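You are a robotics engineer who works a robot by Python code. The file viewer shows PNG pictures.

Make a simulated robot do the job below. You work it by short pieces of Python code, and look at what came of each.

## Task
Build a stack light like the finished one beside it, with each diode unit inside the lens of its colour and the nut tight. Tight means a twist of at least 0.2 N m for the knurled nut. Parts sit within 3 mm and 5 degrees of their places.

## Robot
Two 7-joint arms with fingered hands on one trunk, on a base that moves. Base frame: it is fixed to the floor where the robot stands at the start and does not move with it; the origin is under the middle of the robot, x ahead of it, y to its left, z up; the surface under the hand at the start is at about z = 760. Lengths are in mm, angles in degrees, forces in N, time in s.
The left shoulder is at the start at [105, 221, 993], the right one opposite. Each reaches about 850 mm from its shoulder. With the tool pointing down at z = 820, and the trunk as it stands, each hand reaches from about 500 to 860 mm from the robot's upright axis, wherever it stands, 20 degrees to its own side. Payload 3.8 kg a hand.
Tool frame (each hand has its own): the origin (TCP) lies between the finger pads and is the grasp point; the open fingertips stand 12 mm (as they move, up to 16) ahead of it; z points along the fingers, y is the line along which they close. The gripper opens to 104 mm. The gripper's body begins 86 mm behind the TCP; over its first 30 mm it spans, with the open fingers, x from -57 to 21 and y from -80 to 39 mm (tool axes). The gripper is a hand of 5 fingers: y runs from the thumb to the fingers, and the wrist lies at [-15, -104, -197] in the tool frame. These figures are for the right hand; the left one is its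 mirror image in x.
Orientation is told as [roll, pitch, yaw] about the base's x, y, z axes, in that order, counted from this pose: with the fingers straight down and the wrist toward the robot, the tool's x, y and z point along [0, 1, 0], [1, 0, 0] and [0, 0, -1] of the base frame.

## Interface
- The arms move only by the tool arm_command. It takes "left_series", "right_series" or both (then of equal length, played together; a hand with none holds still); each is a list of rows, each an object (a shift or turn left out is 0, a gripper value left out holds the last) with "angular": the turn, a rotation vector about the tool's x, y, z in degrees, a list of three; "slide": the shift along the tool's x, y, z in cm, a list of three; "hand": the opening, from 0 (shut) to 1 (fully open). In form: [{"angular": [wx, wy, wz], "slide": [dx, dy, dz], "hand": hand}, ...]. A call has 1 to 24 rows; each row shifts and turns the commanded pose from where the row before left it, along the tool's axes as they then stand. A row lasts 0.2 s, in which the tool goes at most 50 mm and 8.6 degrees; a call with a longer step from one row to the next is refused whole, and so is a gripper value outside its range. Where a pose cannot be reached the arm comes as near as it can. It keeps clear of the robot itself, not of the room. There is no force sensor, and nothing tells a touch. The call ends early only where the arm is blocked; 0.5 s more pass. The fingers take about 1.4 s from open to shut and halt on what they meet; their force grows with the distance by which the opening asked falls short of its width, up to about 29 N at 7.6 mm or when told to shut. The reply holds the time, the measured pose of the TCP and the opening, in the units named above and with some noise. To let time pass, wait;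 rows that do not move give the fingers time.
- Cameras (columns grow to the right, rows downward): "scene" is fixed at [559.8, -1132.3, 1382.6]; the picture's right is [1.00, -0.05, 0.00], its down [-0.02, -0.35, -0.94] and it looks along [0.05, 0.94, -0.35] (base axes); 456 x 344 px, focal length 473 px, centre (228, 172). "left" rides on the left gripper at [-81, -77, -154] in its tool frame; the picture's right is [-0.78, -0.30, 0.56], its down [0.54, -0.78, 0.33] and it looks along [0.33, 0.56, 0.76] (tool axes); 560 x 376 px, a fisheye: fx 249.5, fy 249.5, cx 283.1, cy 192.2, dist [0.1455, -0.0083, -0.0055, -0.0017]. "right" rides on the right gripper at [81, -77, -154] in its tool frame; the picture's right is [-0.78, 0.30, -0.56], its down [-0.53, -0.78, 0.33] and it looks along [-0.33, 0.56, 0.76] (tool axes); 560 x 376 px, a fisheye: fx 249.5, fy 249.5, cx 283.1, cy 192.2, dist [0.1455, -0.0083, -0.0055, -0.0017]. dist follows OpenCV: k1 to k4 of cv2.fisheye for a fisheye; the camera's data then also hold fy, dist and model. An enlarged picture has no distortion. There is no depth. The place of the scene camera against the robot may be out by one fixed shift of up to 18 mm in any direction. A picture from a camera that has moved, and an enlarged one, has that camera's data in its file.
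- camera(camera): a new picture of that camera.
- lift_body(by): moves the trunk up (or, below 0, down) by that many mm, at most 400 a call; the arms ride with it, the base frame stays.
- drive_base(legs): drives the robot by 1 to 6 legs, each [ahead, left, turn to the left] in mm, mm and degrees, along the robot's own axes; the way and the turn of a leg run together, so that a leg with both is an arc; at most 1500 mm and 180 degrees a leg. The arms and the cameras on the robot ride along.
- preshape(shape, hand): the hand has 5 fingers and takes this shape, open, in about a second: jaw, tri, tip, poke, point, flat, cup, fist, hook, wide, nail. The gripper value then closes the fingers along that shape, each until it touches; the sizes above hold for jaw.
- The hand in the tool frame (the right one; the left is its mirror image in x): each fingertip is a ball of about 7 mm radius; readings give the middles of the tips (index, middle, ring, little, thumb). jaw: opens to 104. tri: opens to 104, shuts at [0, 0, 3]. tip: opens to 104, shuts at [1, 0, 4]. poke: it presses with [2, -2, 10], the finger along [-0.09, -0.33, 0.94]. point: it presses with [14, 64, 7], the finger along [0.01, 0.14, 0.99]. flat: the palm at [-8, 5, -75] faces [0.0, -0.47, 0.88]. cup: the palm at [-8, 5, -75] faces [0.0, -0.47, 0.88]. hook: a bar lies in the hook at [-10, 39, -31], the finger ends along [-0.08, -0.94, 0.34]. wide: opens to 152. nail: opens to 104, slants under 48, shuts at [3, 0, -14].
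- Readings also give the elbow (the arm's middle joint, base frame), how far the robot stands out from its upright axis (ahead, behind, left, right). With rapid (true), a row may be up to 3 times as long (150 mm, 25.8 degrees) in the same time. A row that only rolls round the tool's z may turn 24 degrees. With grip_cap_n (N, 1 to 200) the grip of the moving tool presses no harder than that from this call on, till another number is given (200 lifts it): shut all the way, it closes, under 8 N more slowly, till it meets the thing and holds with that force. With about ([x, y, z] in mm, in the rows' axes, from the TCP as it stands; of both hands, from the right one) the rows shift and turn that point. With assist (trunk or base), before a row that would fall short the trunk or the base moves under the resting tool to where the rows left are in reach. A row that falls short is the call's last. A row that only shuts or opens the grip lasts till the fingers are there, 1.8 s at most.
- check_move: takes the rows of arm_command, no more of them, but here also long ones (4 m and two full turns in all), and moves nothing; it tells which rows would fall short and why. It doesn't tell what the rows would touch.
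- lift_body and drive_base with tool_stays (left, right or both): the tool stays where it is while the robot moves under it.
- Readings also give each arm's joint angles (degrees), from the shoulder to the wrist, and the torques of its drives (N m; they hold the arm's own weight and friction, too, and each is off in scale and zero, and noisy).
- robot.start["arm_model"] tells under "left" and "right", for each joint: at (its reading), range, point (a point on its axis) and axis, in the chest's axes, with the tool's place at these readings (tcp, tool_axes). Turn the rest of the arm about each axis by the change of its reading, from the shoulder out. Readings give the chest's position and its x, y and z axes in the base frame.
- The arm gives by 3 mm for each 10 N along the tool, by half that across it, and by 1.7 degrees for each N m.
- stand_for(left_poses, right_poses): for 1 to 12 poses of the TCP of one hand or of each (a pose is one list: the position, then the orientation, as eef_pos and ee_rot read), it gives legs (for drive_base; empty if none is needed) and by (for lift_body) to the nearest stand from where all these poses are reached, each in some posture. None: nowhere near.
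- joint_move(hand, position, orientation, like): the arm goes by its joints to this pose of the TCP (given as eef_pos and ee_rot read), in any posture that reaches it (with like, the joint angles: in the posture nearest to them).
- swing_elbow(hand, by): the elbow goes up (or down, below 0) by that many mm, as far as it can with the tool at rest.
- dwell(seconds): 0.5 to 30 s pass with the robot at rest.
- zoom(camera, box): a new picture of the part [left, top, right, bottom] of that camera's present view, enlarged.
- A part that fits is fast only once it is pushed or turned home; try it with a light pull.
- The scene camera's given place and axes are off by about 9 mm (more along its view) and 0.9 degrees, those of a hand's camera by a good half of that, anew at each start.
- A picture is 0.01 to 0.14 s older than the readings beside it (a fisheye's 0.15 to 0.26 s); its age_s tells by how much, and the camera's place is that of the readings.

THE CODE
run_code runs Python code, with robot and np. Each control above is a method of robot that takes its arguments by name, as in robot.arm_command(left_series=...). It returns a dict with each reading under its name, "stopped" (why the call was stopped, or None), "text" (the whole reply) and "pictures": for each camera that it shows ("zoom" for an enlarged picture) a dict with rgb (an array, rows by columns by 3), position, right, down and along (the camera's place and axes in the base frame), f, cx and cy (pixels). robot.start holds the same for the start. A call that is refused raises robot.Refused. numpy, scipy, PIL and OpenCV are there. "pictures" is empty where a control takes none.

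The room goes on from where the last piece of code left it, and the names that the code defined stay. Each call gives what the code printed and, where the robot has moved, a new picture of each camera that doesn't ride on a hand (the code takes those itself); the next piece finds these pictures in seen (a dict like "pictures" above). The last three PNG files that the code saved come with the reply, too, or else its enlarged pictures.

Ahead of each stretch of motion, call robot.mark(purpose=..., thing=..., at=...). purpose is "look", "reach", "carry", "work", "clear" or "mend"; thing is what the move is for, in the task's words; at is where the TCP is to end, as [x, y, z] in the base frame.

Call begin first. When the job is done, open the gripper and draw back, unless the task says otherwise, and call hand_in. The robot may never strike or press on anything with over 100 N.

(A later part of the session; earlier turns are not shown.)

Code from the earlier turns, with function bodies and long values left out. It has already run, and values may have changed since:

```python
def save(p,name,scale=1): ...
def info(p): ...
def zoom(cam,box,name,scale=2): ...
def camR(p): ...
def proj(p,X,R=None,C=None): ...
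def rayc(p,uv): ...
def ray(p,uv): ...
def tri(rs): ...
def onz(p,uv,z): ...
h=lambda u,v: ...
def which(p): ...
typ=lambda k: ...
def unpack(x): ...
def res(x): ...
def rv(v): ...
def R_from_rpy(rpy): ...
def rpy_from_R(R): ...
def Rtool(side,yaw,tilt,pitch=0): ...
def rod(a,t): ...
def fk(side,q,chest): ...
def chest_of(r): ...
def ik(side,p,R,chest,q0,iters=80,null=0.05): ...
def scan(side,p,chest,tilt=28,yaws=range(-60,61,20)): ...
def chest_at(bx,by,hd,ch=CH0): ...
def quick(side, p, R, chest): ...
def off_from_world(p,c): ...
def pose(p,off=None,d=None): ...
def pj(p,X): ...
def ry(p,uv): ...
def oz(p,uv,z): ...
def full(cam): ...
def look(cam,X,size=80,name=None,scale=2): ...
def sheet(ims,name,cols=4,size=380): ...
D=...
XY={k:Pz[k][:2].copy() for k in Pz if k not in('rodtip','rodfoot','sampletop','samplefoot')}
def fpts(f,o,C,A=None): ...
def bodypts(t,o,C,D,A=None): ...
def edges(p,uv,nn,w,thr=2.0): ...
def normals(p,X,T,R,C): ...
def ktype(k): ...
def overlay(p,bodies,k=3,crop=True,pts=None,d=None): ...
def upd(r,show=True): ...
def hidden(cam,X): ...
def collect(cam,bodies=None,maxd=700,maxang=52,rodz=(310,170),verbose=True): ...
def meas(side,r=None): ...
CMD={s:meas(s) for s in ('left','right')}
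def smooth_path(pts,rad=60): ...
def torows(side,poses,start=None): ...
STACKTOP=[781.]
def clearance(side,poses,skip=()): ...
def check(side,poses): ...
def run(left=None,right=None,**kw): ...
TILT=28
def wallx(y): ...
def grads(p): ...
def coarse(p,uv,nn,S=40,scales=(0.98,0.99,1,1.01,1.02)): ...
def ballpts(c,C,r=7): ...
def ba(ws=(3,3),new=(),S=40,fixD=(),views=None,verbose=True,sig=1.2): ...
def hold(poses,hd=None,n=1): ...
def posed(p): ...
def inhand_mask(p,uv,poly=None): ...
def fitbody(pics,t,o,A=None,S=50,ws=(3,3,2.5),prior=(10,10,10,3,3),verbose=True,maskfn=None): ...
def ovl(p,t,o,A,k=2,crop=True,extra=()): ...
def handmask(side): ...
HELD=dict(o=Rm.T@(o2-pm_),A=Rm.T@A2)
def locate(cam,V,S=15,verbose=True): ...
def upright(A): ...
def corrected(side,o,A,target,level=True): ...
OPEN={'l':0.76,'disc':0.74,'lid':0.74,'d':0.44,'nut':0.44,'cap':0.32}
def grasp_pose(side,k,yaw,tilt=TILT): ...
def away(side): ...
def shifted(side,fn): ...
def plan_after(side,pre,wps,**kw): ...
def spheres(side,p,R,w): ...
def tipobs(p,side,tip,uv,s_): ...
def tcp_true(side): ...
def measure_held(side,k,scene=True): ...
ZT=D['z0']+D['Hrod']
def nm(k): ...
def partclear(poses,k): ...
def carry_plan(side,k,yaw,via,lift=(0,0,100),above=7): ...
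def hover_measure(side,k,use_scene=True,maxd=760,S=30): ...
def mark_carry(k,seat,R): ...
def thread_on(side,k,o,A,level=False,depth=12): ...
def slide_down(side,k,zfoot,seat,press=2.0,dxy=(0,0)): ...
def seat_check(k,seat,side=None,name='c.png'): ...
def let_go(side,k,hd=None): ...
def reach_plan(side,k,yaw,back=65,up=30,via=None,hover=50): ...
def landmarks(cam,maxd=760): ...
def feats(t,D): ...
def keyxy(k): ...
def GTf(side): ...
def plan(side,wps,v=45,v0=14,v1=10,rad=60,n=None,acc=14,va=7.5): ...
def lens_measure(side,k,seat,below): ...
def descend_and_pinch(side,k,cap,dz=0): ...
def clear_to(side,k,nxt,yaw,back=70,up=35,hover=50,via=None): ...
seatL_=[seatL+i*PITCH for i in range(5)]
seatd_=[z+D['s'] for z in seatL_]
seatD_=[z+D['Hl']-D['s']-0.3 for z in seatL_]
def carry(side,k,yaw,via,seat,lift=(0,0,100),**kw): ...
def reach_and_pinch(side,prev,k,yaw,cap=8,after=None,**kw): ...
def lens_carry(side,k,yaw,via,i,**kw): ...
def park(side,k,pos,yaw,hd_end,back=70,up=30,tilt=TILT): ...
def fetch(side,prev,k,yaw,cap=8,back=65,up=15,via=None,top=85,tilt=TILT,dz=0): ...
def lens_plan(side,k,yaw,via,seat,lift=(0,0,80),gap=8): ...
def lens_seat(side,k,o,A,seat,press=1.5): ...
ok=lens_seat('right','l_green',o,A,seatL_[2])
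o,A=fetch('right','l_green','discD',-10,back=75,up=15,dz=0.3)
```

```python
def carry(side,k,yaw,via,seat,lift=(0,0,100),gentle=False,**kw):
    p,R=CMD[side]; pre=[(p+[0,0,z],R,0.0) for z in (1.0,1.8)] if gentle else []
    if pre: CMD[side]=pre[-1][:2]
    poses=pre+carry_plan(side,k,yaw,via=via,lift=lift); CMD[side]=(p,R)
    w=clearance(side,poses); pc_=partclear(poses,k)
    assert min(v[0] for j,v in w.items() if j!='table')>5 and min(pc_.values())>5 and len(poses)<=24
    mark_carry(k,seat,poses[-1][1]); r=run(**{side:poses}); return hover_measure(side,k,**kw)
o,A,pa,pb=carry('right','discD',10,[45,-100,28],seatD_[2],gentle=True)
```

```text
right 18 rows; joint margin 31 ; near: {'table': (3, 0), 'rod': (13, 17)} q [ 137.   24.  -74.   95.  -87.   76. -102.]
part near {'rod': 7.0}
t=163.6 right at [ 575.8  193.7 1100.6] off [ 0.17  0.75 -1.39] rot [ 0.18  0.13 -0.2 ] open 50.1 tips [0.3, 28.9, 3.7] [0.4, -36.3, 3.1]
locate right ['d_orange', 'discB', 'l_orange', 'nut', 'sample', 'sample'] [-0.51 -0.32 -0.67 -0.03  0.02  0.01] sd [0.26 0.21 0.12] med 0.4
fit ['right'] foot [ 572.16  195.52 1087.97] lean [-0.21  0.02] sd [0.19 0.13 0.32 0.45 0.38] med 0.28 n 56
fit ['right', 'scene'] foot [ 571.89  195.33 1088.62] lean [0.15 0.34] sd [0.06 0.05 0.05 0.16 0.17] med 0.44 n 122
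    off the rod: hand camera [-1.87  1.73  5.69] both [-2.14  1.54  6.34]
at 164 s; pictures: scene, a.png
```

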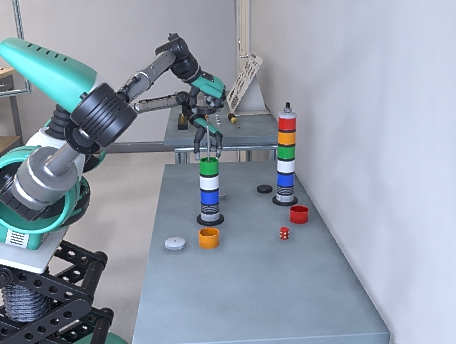

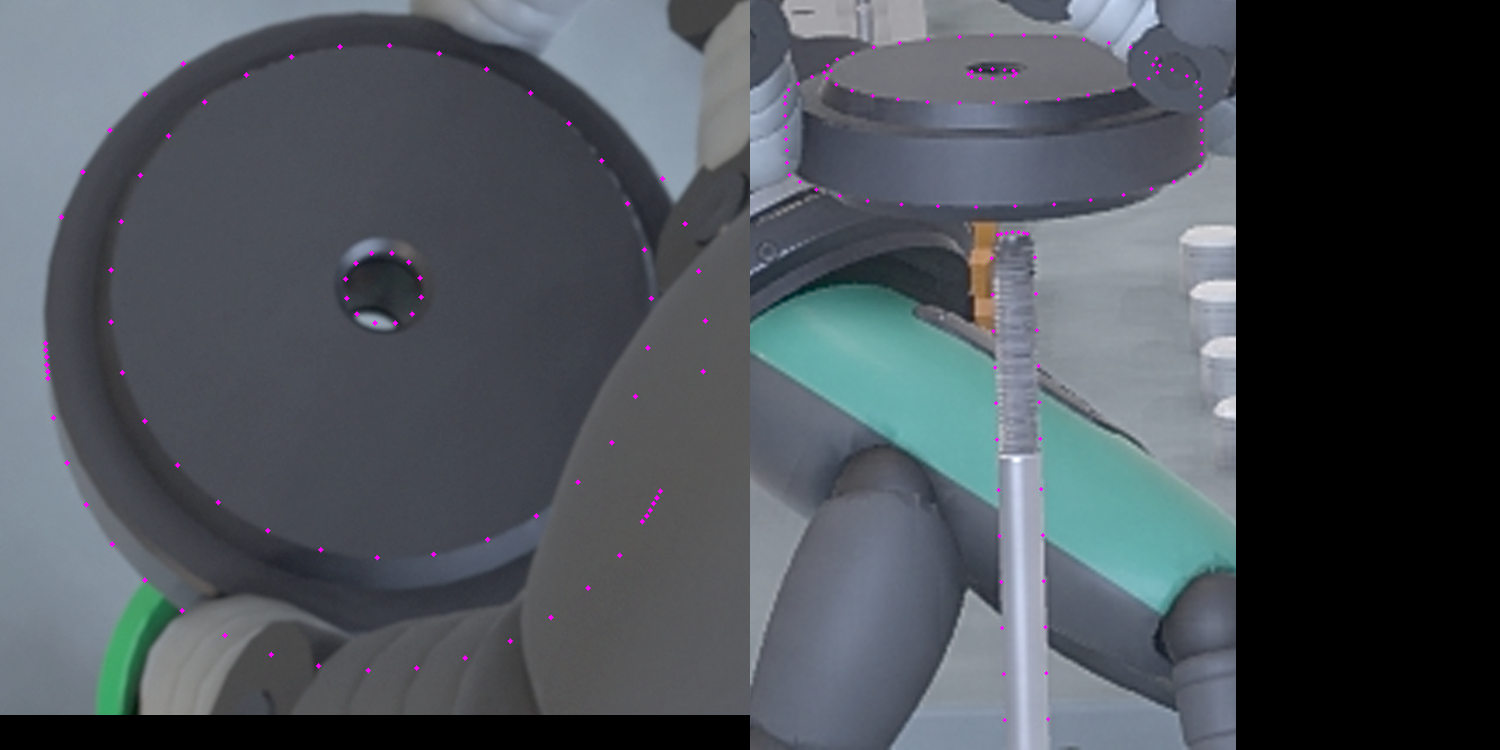

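```python
def thread_on(side,k,o,A,level=False,depth=12):
    t=typ(k); pt,Rt=corrected(side,o,A,np.r_[XY['rod'],ZT+3],level); c=pt-CMD[side][0]; print('correction',c)
    zs=[z for z in (2,4,6.5,9.5,13) if z<depth+1]+[depth+3]
    pre=[(pt+[0,0,1.5],Rt,0.0)] if np.linalg.norm(c[:2])>1.5 else []
    r=run(**{side:pre+[(pt,Rt,0.0)]+[(pt-[0,0,z],Rt,0.0) for z in zs]})
    pb=look('scene',np.r_[XY['rod'],ZT],90)
    o2,A2=fitbody([pb],t,np.r_[XY['rod'],ZT-depth+1],S=25,prior=(2,.5,10,2,2),maskfn=None); print('    on the rod',o2-np.r_[XY['rod'],ZT])
    pa=look(side,o2+[0,0,20],80)
    sheet([ovl(pa,t,o2,A2,crop=False),ovl(pb,t,o2,A2,4,extra=['rod'])],'b.png',2,600)
    ok=abs(o2[2]-(ZT-depth))<3.0 and abs(o2[0]-XY['rod'][0])<1.5 and np.degrees(np.linalg.norm(A2[:2,2]))<4
    return ok,ZT-depth
ok,zf_=thread_on('right','discD',o,A,depth=9); print(ok)
if ok: o,A=slide_down('right','discD',zf_,seatD_[2]-0.4,dxy=(0.3,0.6),press=1.5)
```

```text
correction [ 2.14 -1.54 -3.34]
t=165.3 right at [ 577.6  190.7 1085.2] off [-0.17 -0.72 -1.45] rot [ 0.18  0.13 -0.2 ] open 50.1 tips [0.3, 28.9, 3.7] [0.8, -37.6, 2.9]
fit ['scene'] foot [ 573.92  193.78 1074.28] lean [ 0.78 -1.05] sd [0.09 0.5  0.13 0.19 0.19] med 0.61 n 73
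    on the rod [-0.11 -0.01 -8.  ]
True
right 9 rows; joint margin 20 ; near: {'rod': (4, 4), 'stack': (-3, 8)} q [132.  31. -89. 112. -99.  61. -91.]
t=167.5 right at [578.  192.3 960.2] off [-0.07  0.28  0.48] rot [ 0.28  0.15 -0.2 ] open 49.6 tips [0.3, 28.9, 3.7] [-0.5, -36.5, 3.3]
fit ['scene'] foot [574.38 193.78 948.04] lean [0.56 0.01] sd [0.11 0.3  0.12 0.2  0.23] med 0.76 n 68
    off the seat [ 0.35 -0.02  0.2 ]
at 167 s; pictures: scene, b.png, c.png
```

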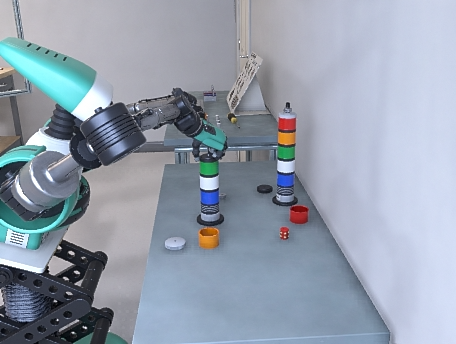

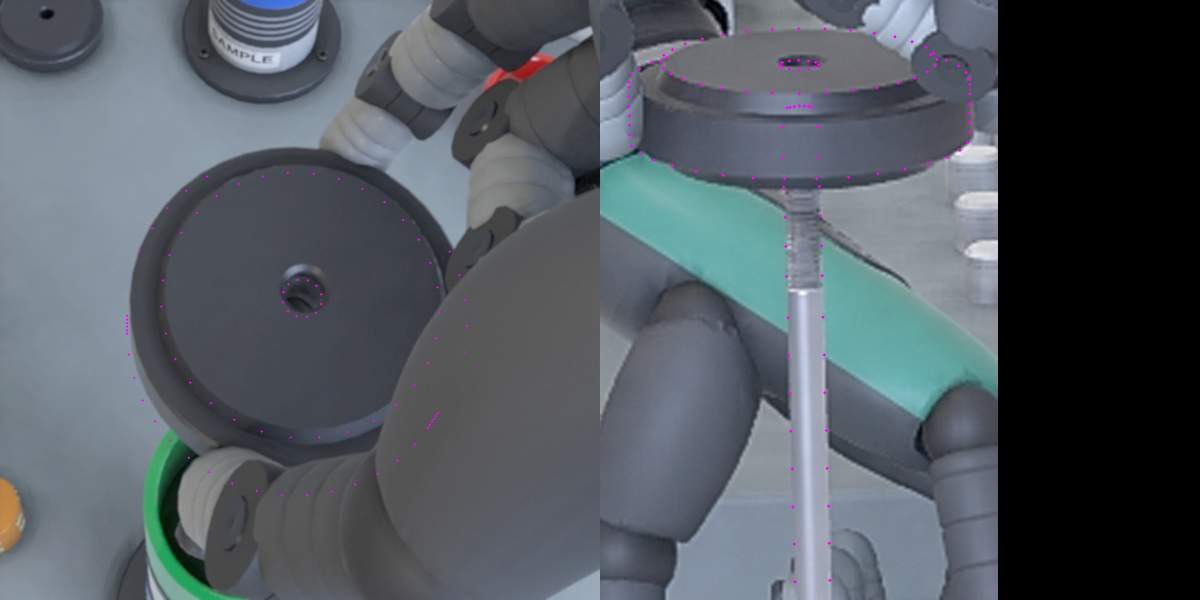

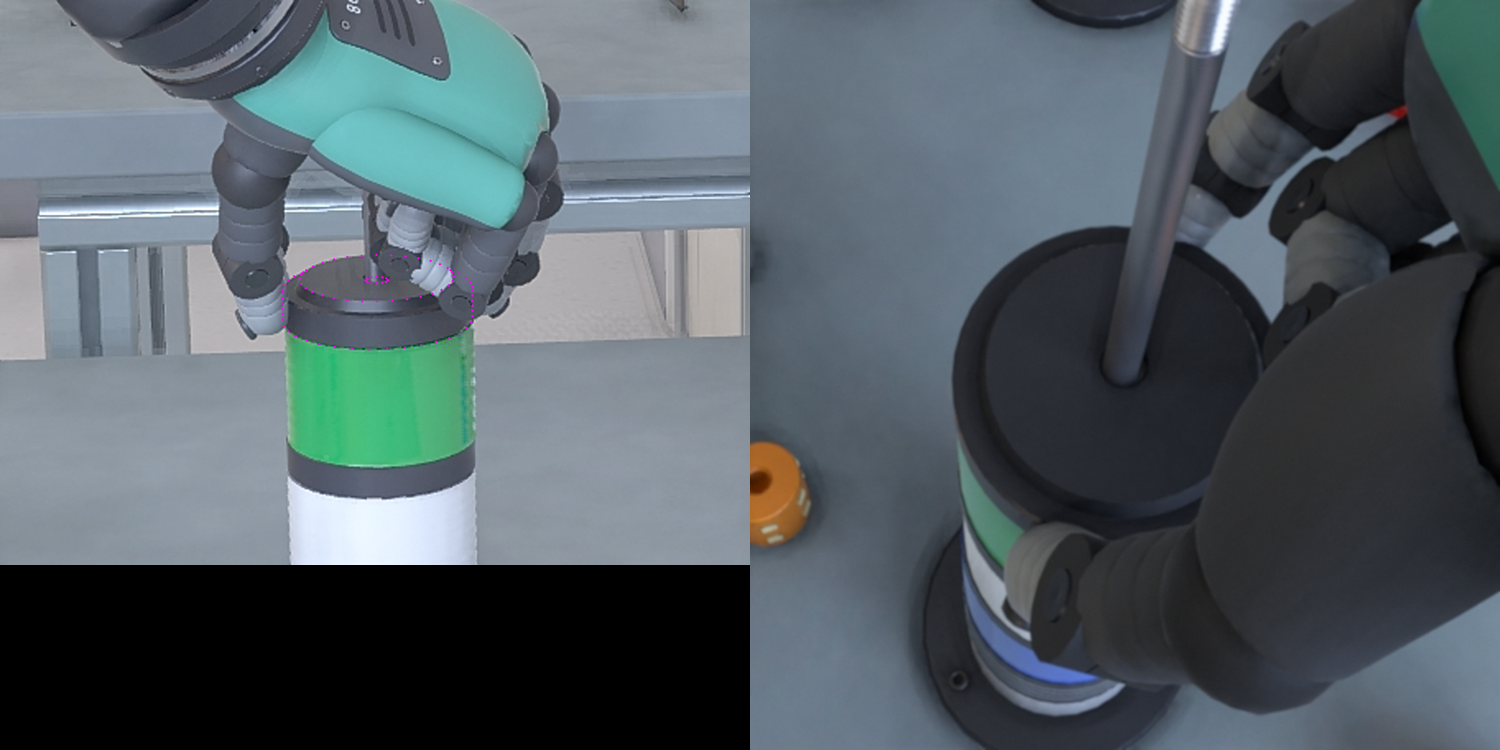

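```python
STACKTOP[0]=seatD_[2]+16
park('right','discD',[567,25,870],10,OPEN['l'],back=80,up=5)
seat_check('discD',seatD_[2]-0.4)
o,A=fetch('left',None,'d_orange',-20,top=70)
```

```text
right 8 rows; joint margin 13 ; near: {'rod': (17, 0), 'stack': (4, 0)} q [ 124.   66.  -97.  131. -102.   50. -109.]
t=170.7 right at [565.1  24.9 869.4] off [-1.9 -0.1 -0.6] rot [ 0.28  0.15 -0.2 ] open 78.4 tips [-0.6, 45.7, 4.8] [-0.2, -48.4, 3.3]
fit ['scene'] foot [574.48 193.78 948.14] lean [0.28 0.03] sd [0.07 0.3  0.11 0.17 0.2 ] med 0.54 n 79
    off the seat [ 0.45 -0.01  0.29]
left 8 rows; joint margin 20 ; near: {'d_orange': (6, 6), 'nut': (18, 7)} q [ 95.  86. -84. 124. 100. -41.  20.]
every row is in reach
t=174.9 left at [562.3 290.1 781.6] off [ 0.53 -2.03 -0.13] rot [-0.26 -0.12  0.4 ] open 19.6 tips [0.2, 17.5, 3.9] [0.0, -18.2, 3.1]
fit ['left'] foot [562.29 288.61 759.61] lean [-0.09 -0.35] sd [0.24 0.21 0.29 0.37 0.32] med 0.32 n 46
grip point in the tool [0.02 0.2  2.9 ] moved by [ 2.67 -1.99]
at 175 s; pictures: scene, c.png, a.png
```

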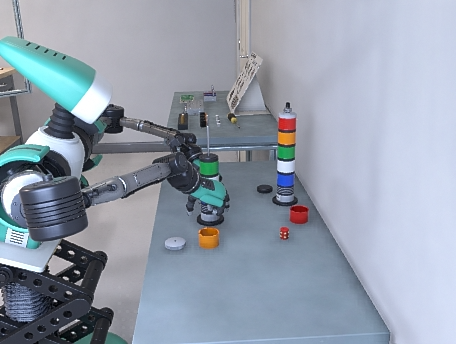

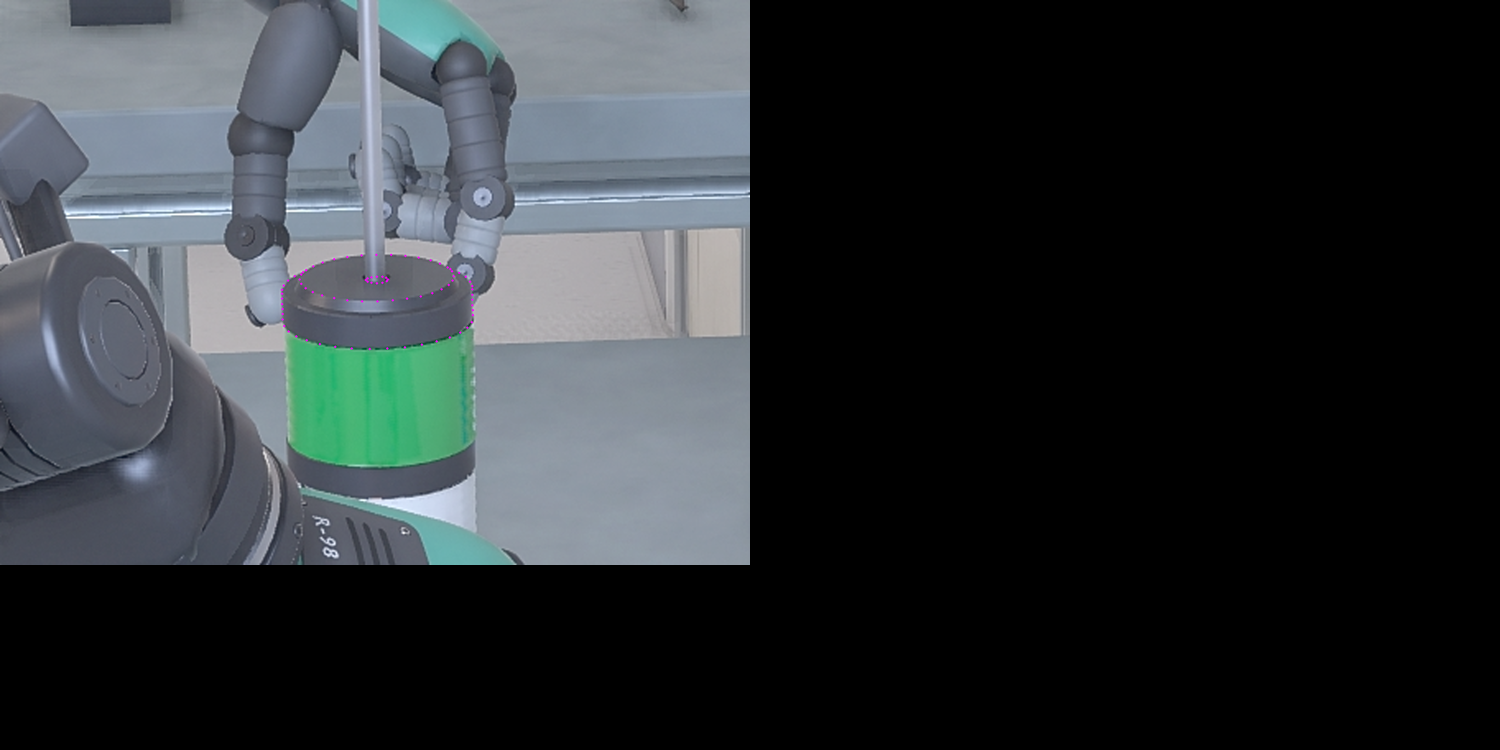

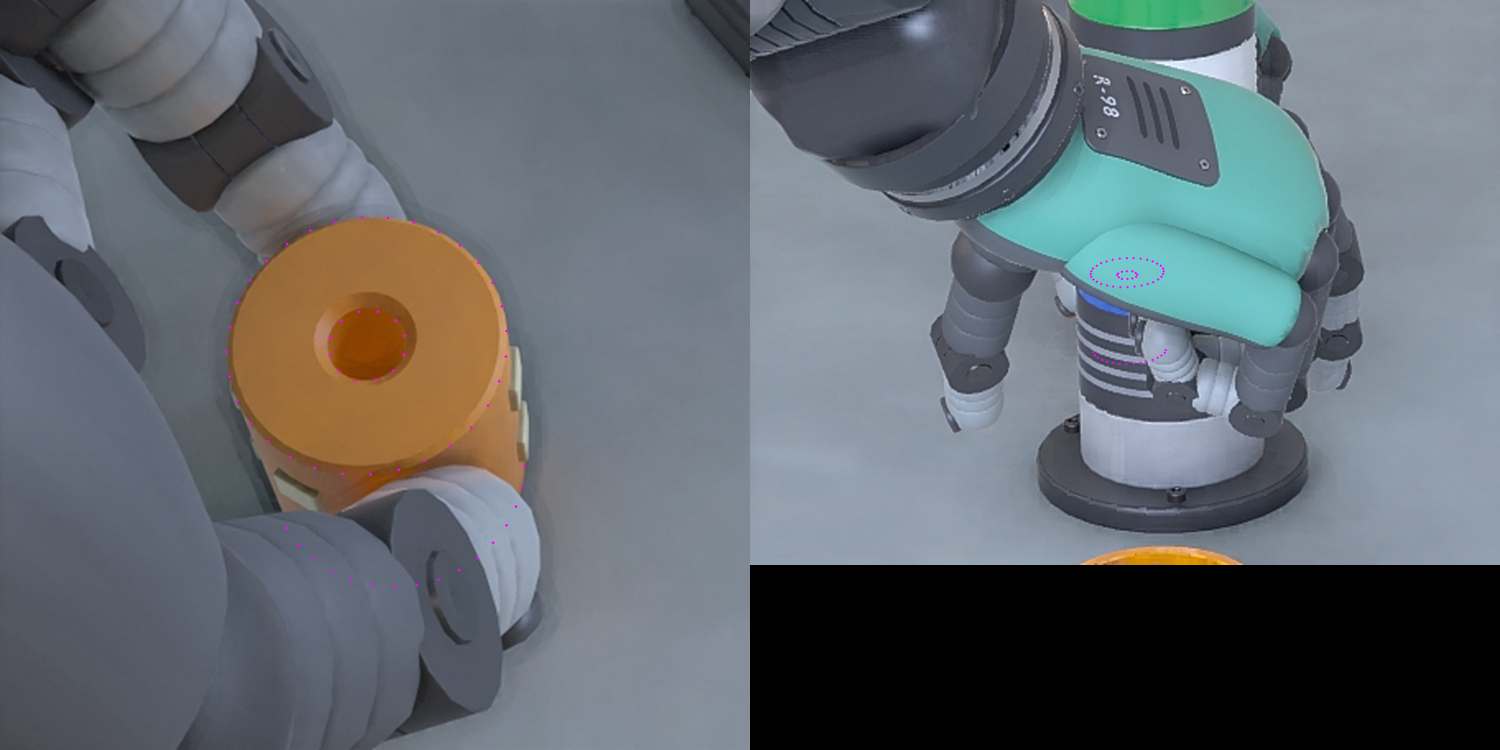

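```python
o,A,pa,pb=carry('left','d_orange',-10,[-10,95,30],seatd_[3],lift=(0,0,140))
save(full('left'),'l.png',2)
```

```text
left 15 rows; joint margin 19 ; near: {'table': (25, 0), 'rod': (20, 12), 'nut': (31, 0)} q [127.  53. -60. 105. 101. -85.  59.]
part near {'rod': 7.0}
t=178.3 left at [ 575.8  193.3 1110. ] off [ 1.68 -1.78 -0.85] rot [-0.28  0.15 -0.1 ] open 19.6 tips [0.2, 17.5, 3.9] [0.0, -18.2, 3.1]
locate left ['d_red', 'l_orange', 'lid', 'nut'] [ 0.96  1.    1.24  0.08 -0.06 -0.03] sd [0.35 0.4  0.19] med 0.36
fit ['left'] foot [ 576.49  193.13 1088.51] lean [ 0.51 -0.49] sd [0.36 0.22 0.42 0.39 0.42] med 0.31 n 46
fit ['left', 'scene'] foot [ 576.83  192.94 1088.1 ] lean [ 0.19 -0.19] sd [0.13 0.11 0.05 0.23 0.25] med 0.56 n 105
    off the rod: hand camera [ 2.46 -0.66  6.24] both [ 2.8  -0.85  5.82]
at 178 s; pictures: scene, a.png, l.png
```

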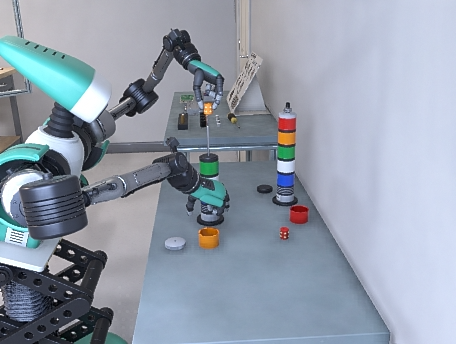

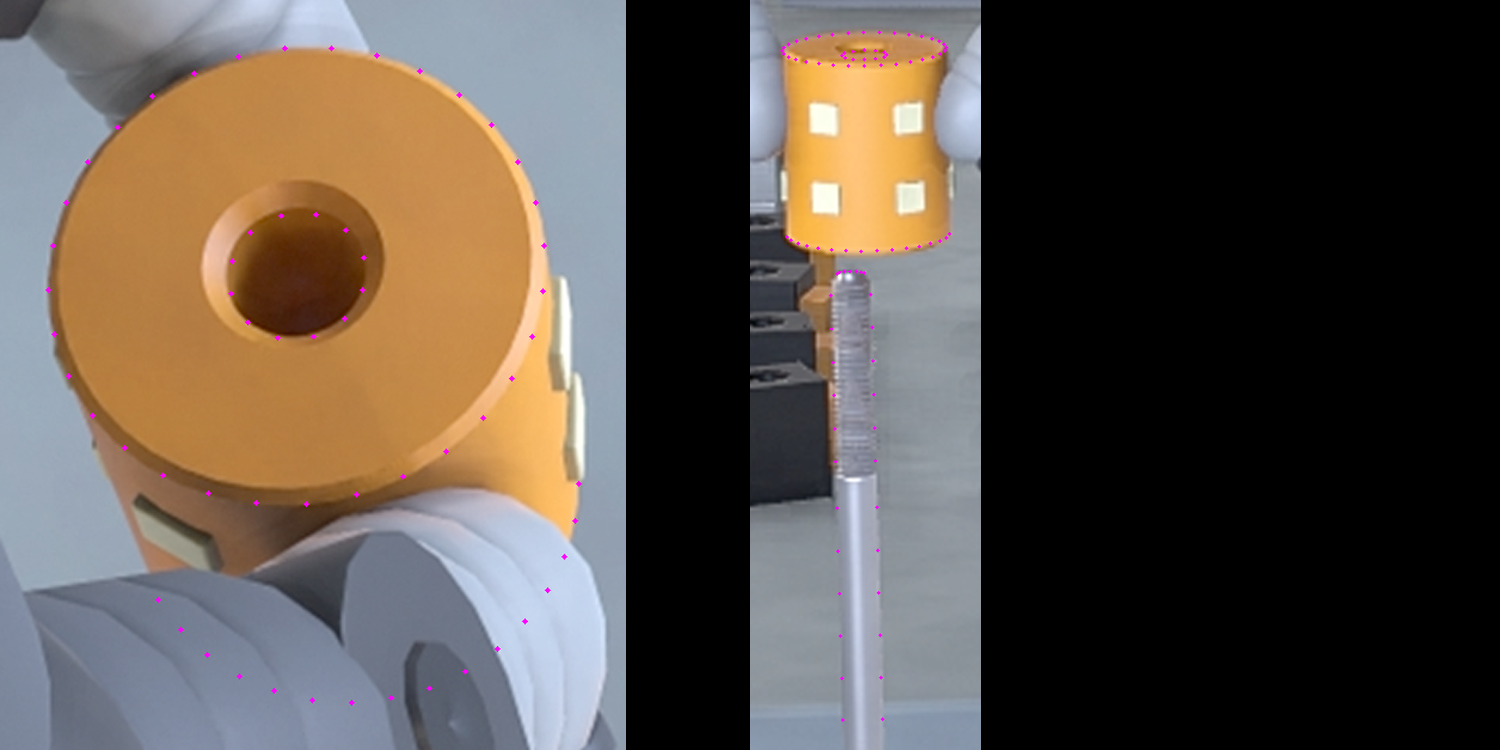

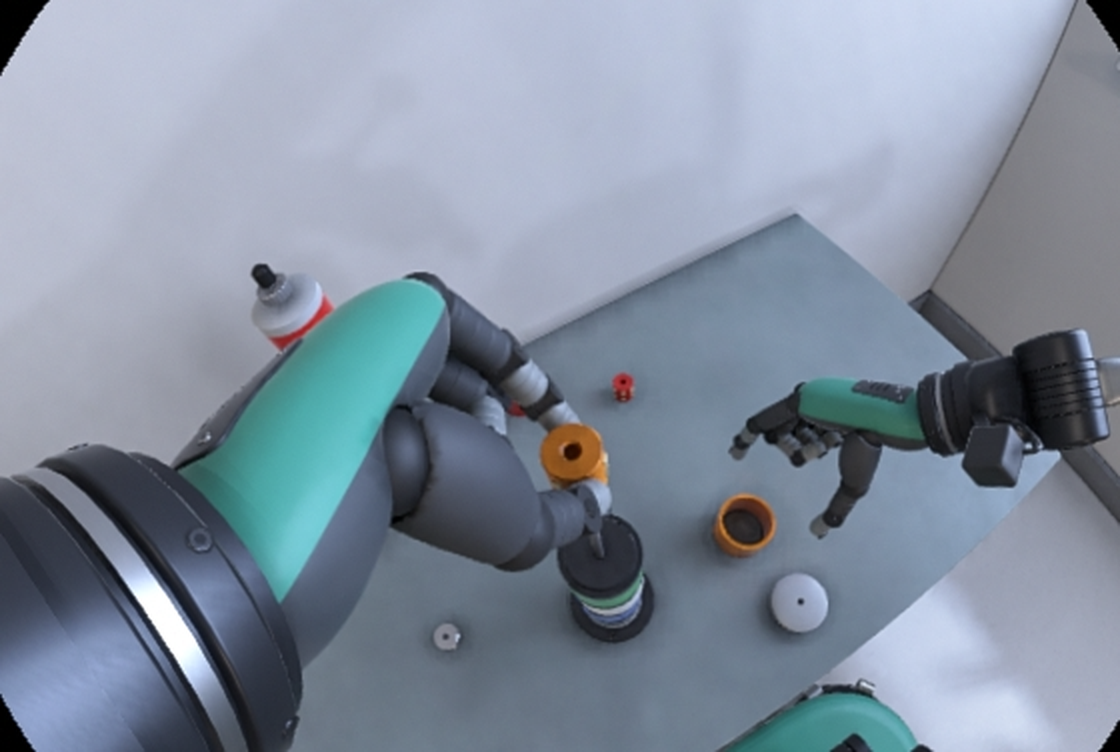

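```python
TOP=['disc',seatD_[2]-0.2]
_f2=feats
def feats(t,D):
    if t=='top':
        dz=TOP[1]-D['z0']; out=[]
        for f in _f2(TOP[0],D):
            if f[0] in 'c' or (f[0]=='n' and TOP[0]=='lid'): out.append((f[0],f[1],f[2]+dz))
        if TOP[0]=='disc': out.append(('c',D['R']-.2,dz+D['s']+D['t']-.3))
        return out
    return _f2(t,D)
def keyxy(k): return 'rod' if k in('base','rod','flange','top') else k
_lm=landmarks
def landmarks(cam,maxd=760):
    V=_lm(cam,maxd); R,C=pose(full(cam)); X=np.r_[XY['rod'],TOP[1]+(30 if TOP[0]=='l' else 14)]; v=R@(X-C)
    if v[2]/np.linalg.norm(v)>0.7 and np.linalg.norm(v)>225:
        p=look(cam,X,90)
        if p is not None: V.append((p,'top'))
    return V
o,A,pa,pb=hover_measure('left','d_orange')
```

```text
locate left ['d_red', 'l_orange', 'lid', 'nut', 'top'] [ 0.45  1.34  0.98  0.04 -0.12 -0.03] sd [0.18 0.16 0.16] med 0.42
fit ['left'] foot [ 576.15  193.3  1088.34] lean [ 0.41 -0.37] sd [0.36 0.22 0.42 0.39 0.43] med 0.32 n 46
fit ['left', 'scene'] foot [ 576.55  193.09 1088.03] lean [-0.1  -0.02] sd [0.13 0.11 0.05 0.23 0.26] med 0.59 n 106
    off the rod: hand camera [ 2.12 -0.5   6.06] both [ 2.52 -0.71  5.75]
at 178 s; pictures: a.png
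```

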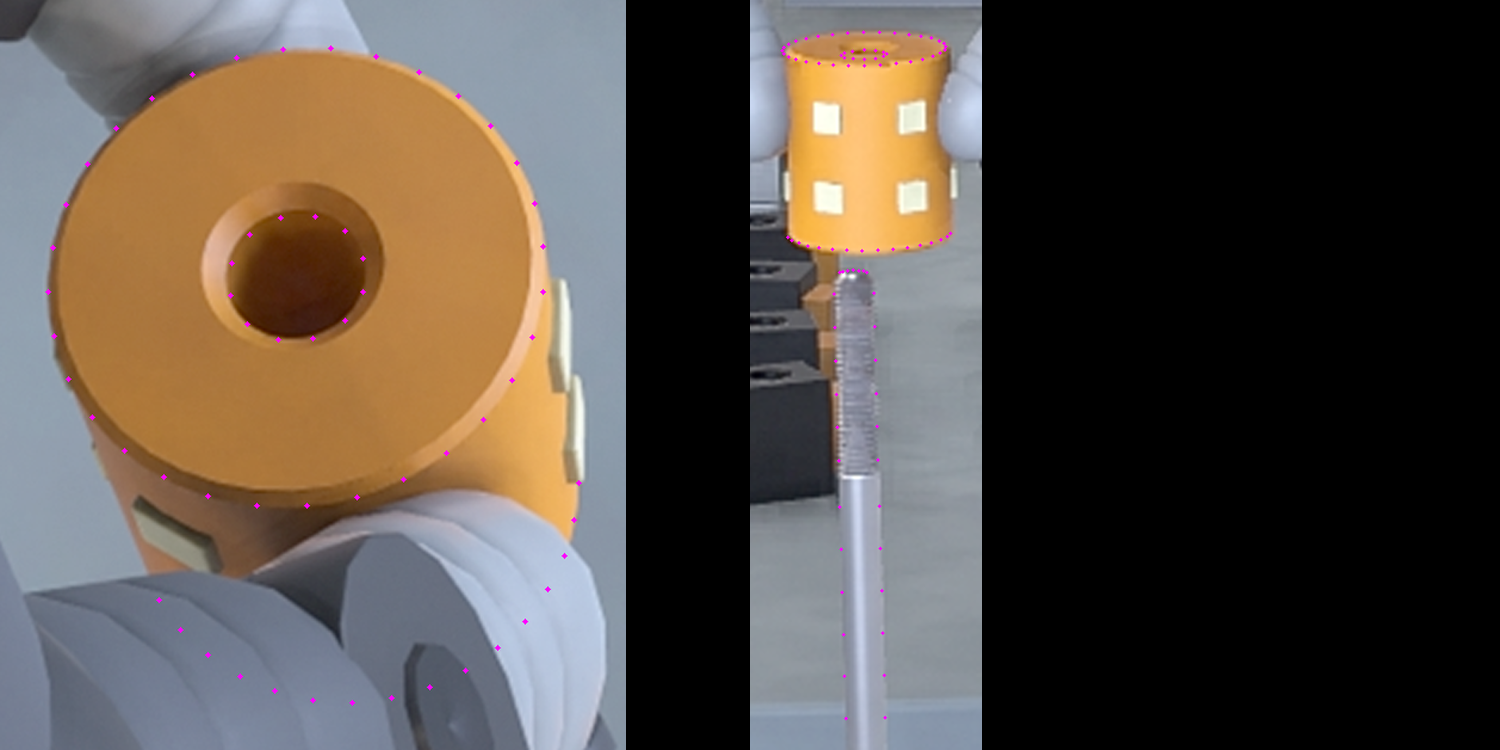

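```python
ok,zf_=thread_on('left','d_orange',o-[0.1,0,0],A); print(ok)
if ok: o,A=slide_down('left','d_orange',zf_,seatd_[3]-0.3,dxy=(-0.3,0),press=1.8)
```

```text
correction [-2.42  0.71 -2.75]
t=180.7 left at [ 572.4  195.6 1092.5] off [ 0.69 -0.19 -0.6 ] rot [-0.28  0.15 -0.1 ] open 19.7 tips [0.2, 17.5, 3.9] [0.0, -18.2, 3.1]
fit ['scene'] foot [ 573.5   193.74 1070.59] lean [-0.64  1.53] sd [0.22 0.5  0.13 0.41 0.43] med 0.86 n 56
    on the rod [ -0.53  -0.05 -11.69]
True
left 8 rows; joint margin 21 ; near: {'rod': (6, 7), 'stack': (10, 7)} q [117.  65. -68. 123.  94. -69.  61.]
t=182.6 left at [571.7 194.5 985.1] off [ 0.29 -1.29 -0.18] rot [-0.3   0.05 -0.1 ] open 19.7 tips [0.2, 17.5, 3.9] [-0.8, -16.3, 2.8]
fit ['scene'] foot [573.39 193.79 964.36] lean [1.47 0.9 ] sd [0.2  0.3  0.12 0.4  0.41] med 0.59 n 59
    off the seat [-0.64 -0.01  0.1 ]
at 183 s; pictures: scene, b.png, c.png
```

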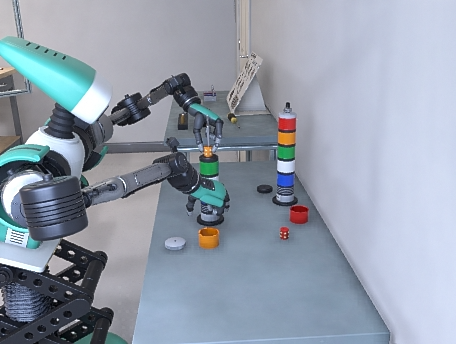

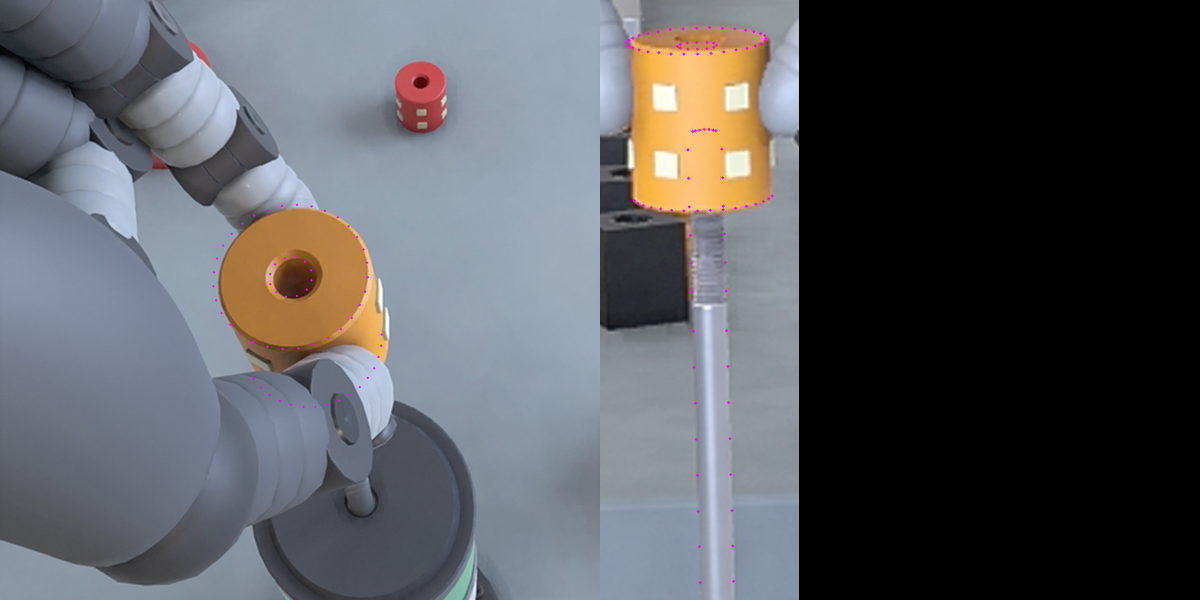

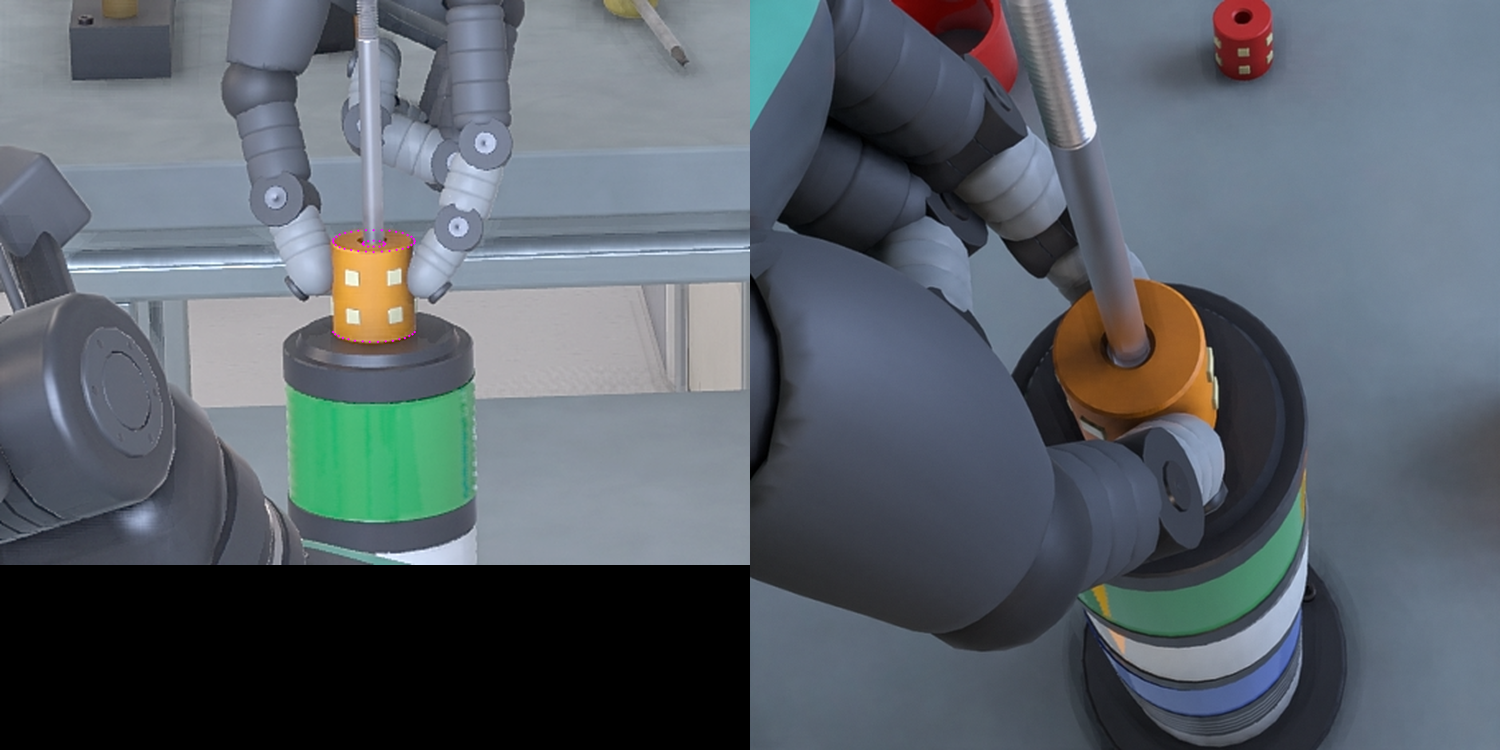

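```python
park('left','d_orange',[755,420,880],10,OPEN['disc'],back=75,up=5)
seat_check('d_orange',seatd_[3]-0.3)
o,A=fetch('right',None,'l_orange',10,top=55)
```

```text
left 11 rows; joint margin 21 ; near: {'rod': (14, 0), 'stack': (10, 0)} q [102.  66. -72.  84.  90. -56.  36.]
t=186.3 left at [754.2 421.4 878. ] off [-0.8  1.4 -2. ] rot [-0.39 -0.07  0.2 ] open 78.7 tips [0.6, 45.5, 3.3] [-0.6, -45.7, 2.0]
fit ['scene'] foot [573.25 193.78 964.47] lean [1.38 0.05] sd [0.19 0.3  0.12 0.43 0.42] med 0.62 n 59
    off the seat [-0.78 -0.02  0.21]
right 6 rows; joint margin 13 ; near: {'l_orange': (8, 5), 'lid': (14, 5)} q [ 118.   63. -106.  131. -120.   43.  -99.]
every row is in reach
t=190.1 right at [567.2  41.9 788. ] off [ 0.1   0.94 -0.73] rot [ 0.18  0.13 -0.  ] open 50.0 tips [-0.2, 30.7, 3.9] [-0.5, -34.8, 3.1]
fit ['right'] foot [564.79  43.47 759.88] lean [-0.16 -0.21] sd [0.19 0.2  0.24 0.3  0.21] med 0.49 n 60
grip point in the tool [-0.59 -1.31  2.4 ] moved by [-1.93  0.36]
at 190 s; pictures: scene, c.png, a.png
```

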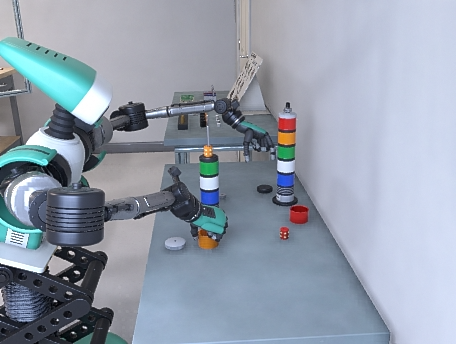

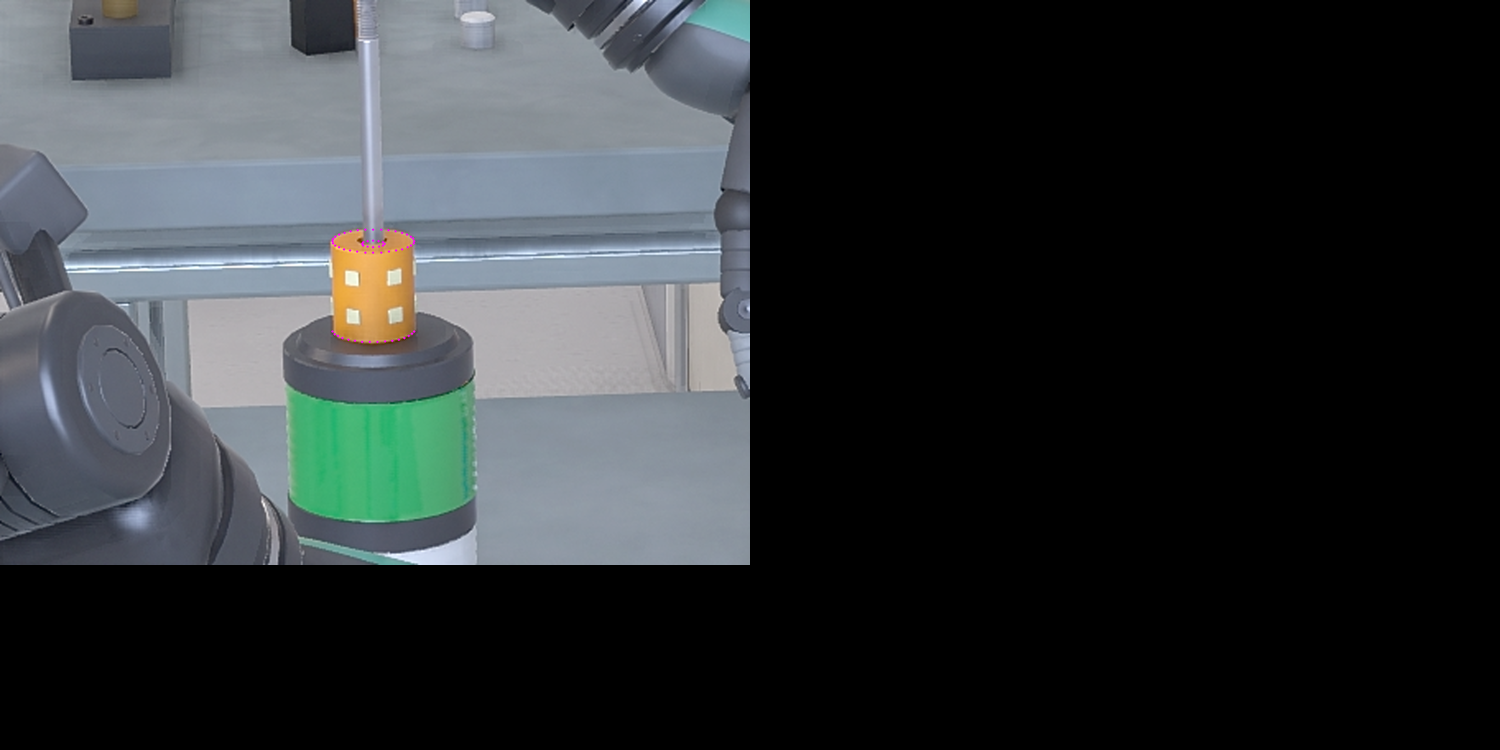

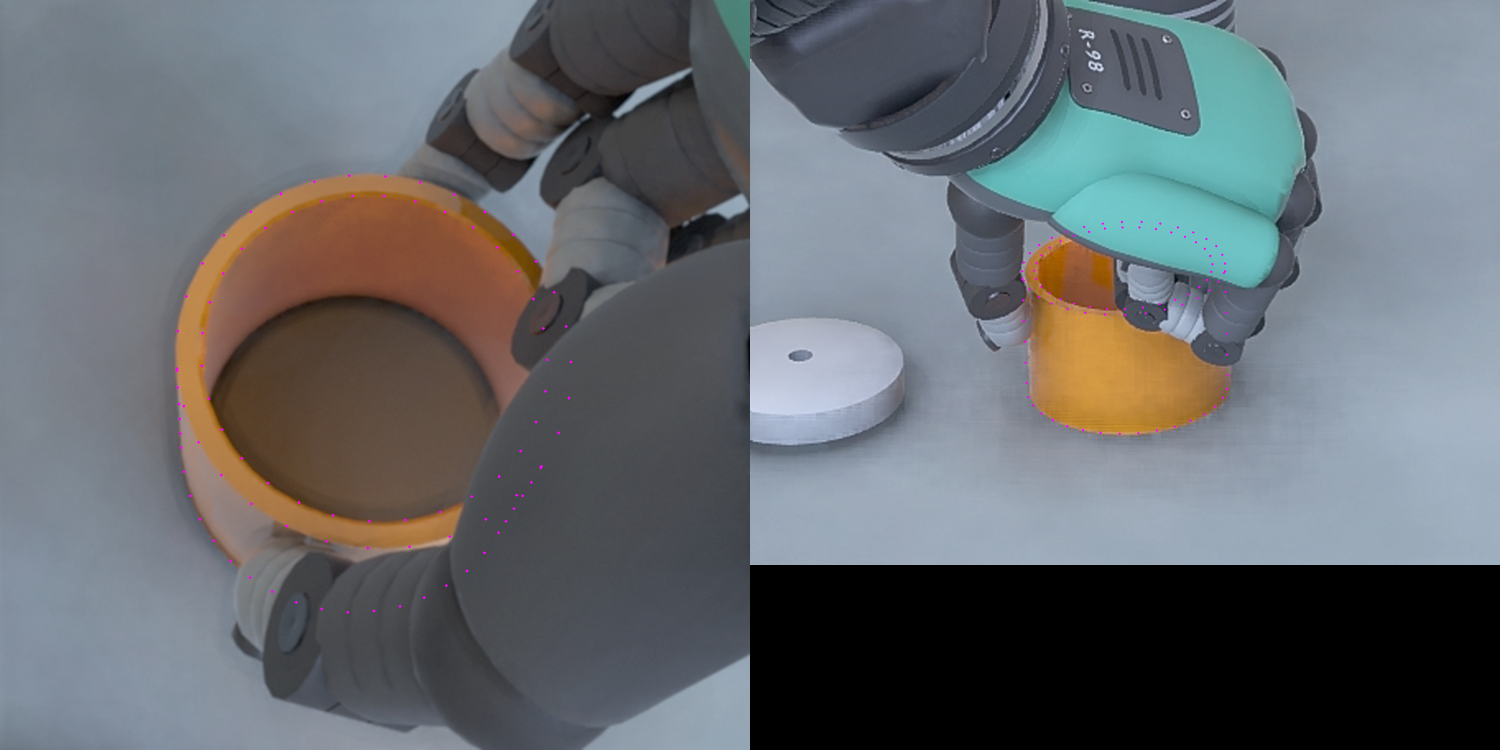

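```python
for L_ in (seatL_,seatd_,seatD_):
    for i in range(3,5): L_[i]-=0.3
o,A=lens_carry('right','l_orange',10,[-5,-110,6],3,lift=(0,0,120))
```

```text
17 rows; near the tip: [[-2.0, -54.0, 36.0], [-1.0, -23.0, 35.0], [-0.0, -6.0, 23.0], [0.0, 0.0, -2.0], [0.0, 0.0, -40.0]]
right 19 rows; joint margin 13 ; near: {'table': (36, 0), 'rod': (7, 18), 'stack': (22, 16)} q [129.  29. -81. 109. -98.  68. -94.]
part near {'rod': 0.0}
every row is in reach
t=194.0 right at [576.8 193.1 996.3] off [ 1.44 -0.4  -1.27] rot [ 0.28  0.15 -0.  ] open 49.5 tips [0.0, 30.2, 3.6] [-0.5, -34.8, 3.1]
locate right ['discB', 'nut', 'sample', 'sample'] [-0.06  0.05  0.44  0.01 -0.03  0.07] sd [0.31 0.23 0.16] med 0.43
fit ['right'] foot [575.5  194.77 967.85] lean [-0.24 -0.21] sd [0.24 0.24 0.32 0.36 0.26] med 0.4 n 61
fit ['right', 'scene'] foot [575.36 194.62 968.52] lean [-0.3  -0.15] sd [0.08 0.09 0.05 0.13 0.13] med 0.46 n 141
    off the seat: hand camera [1.47 0.97 6.67] both [1.33 0.83 7.35]
at 194 s; pictures: scene, a.png
```

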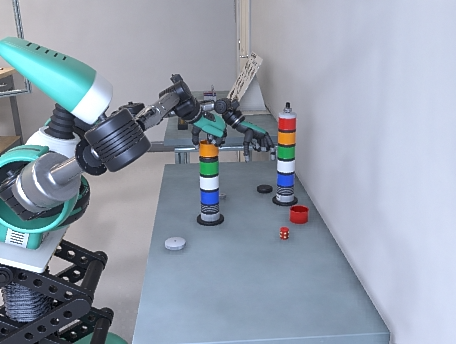

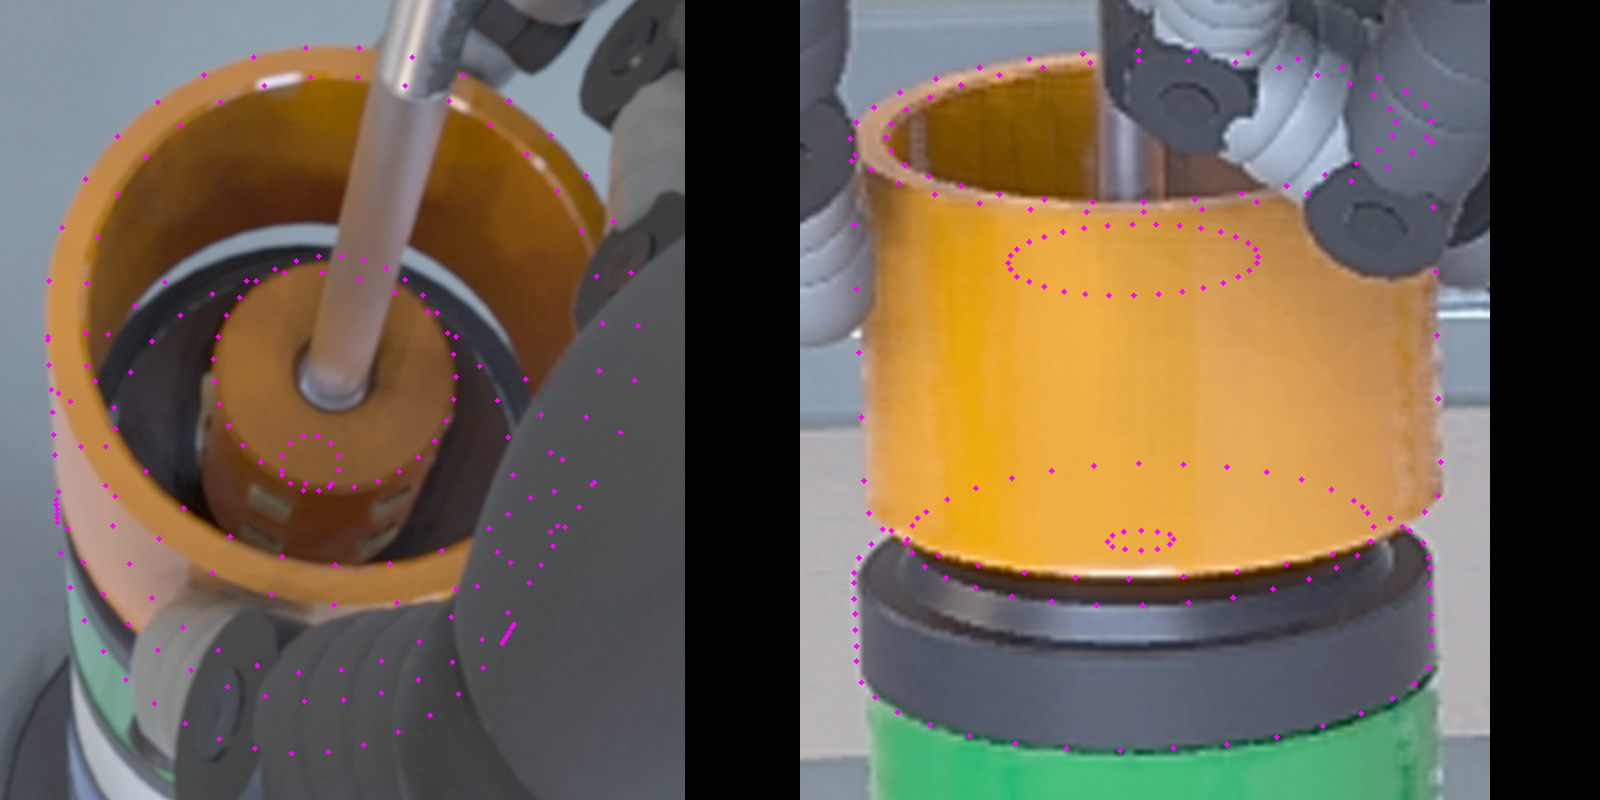

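```python
ok=lens_seat('right','l_orange',o,A,seatL_[3]); print(ok)
STACKTOP[0]=seatL_[3]+D['Hl']; TOP[:]=['l',seatL_[3]]
if ok:
    park('right','l_orange',[765,45,865],-15,OPEN['d'],back=80,up=5)
    seat_check('l_orange',seatL_[3])
    o,A=fetch('left',None,'discB',10,top=60,dz=0.6)
```

```text
correction [-1.18 -0.83 -2.35]
t=195.7 right at [574.6 192.5 988.4] off [ 0.42 -0.18 -0.33] rot [ 0.3   0.05 -0.  ] open 49.5 tips [0.0, 30.2, 3.6] [-0.5, -34.8, 3.1]
fit ['scene'] foot [572.79 193.86 960.91] lean [0.25 0.42] sd [0.12 0.3  0.11 0.17 0.18] med 0.78 n 82
    off the seat [-1.24  0.06 -0.27]
False
at 196 s; pictures: scene, b.png
```

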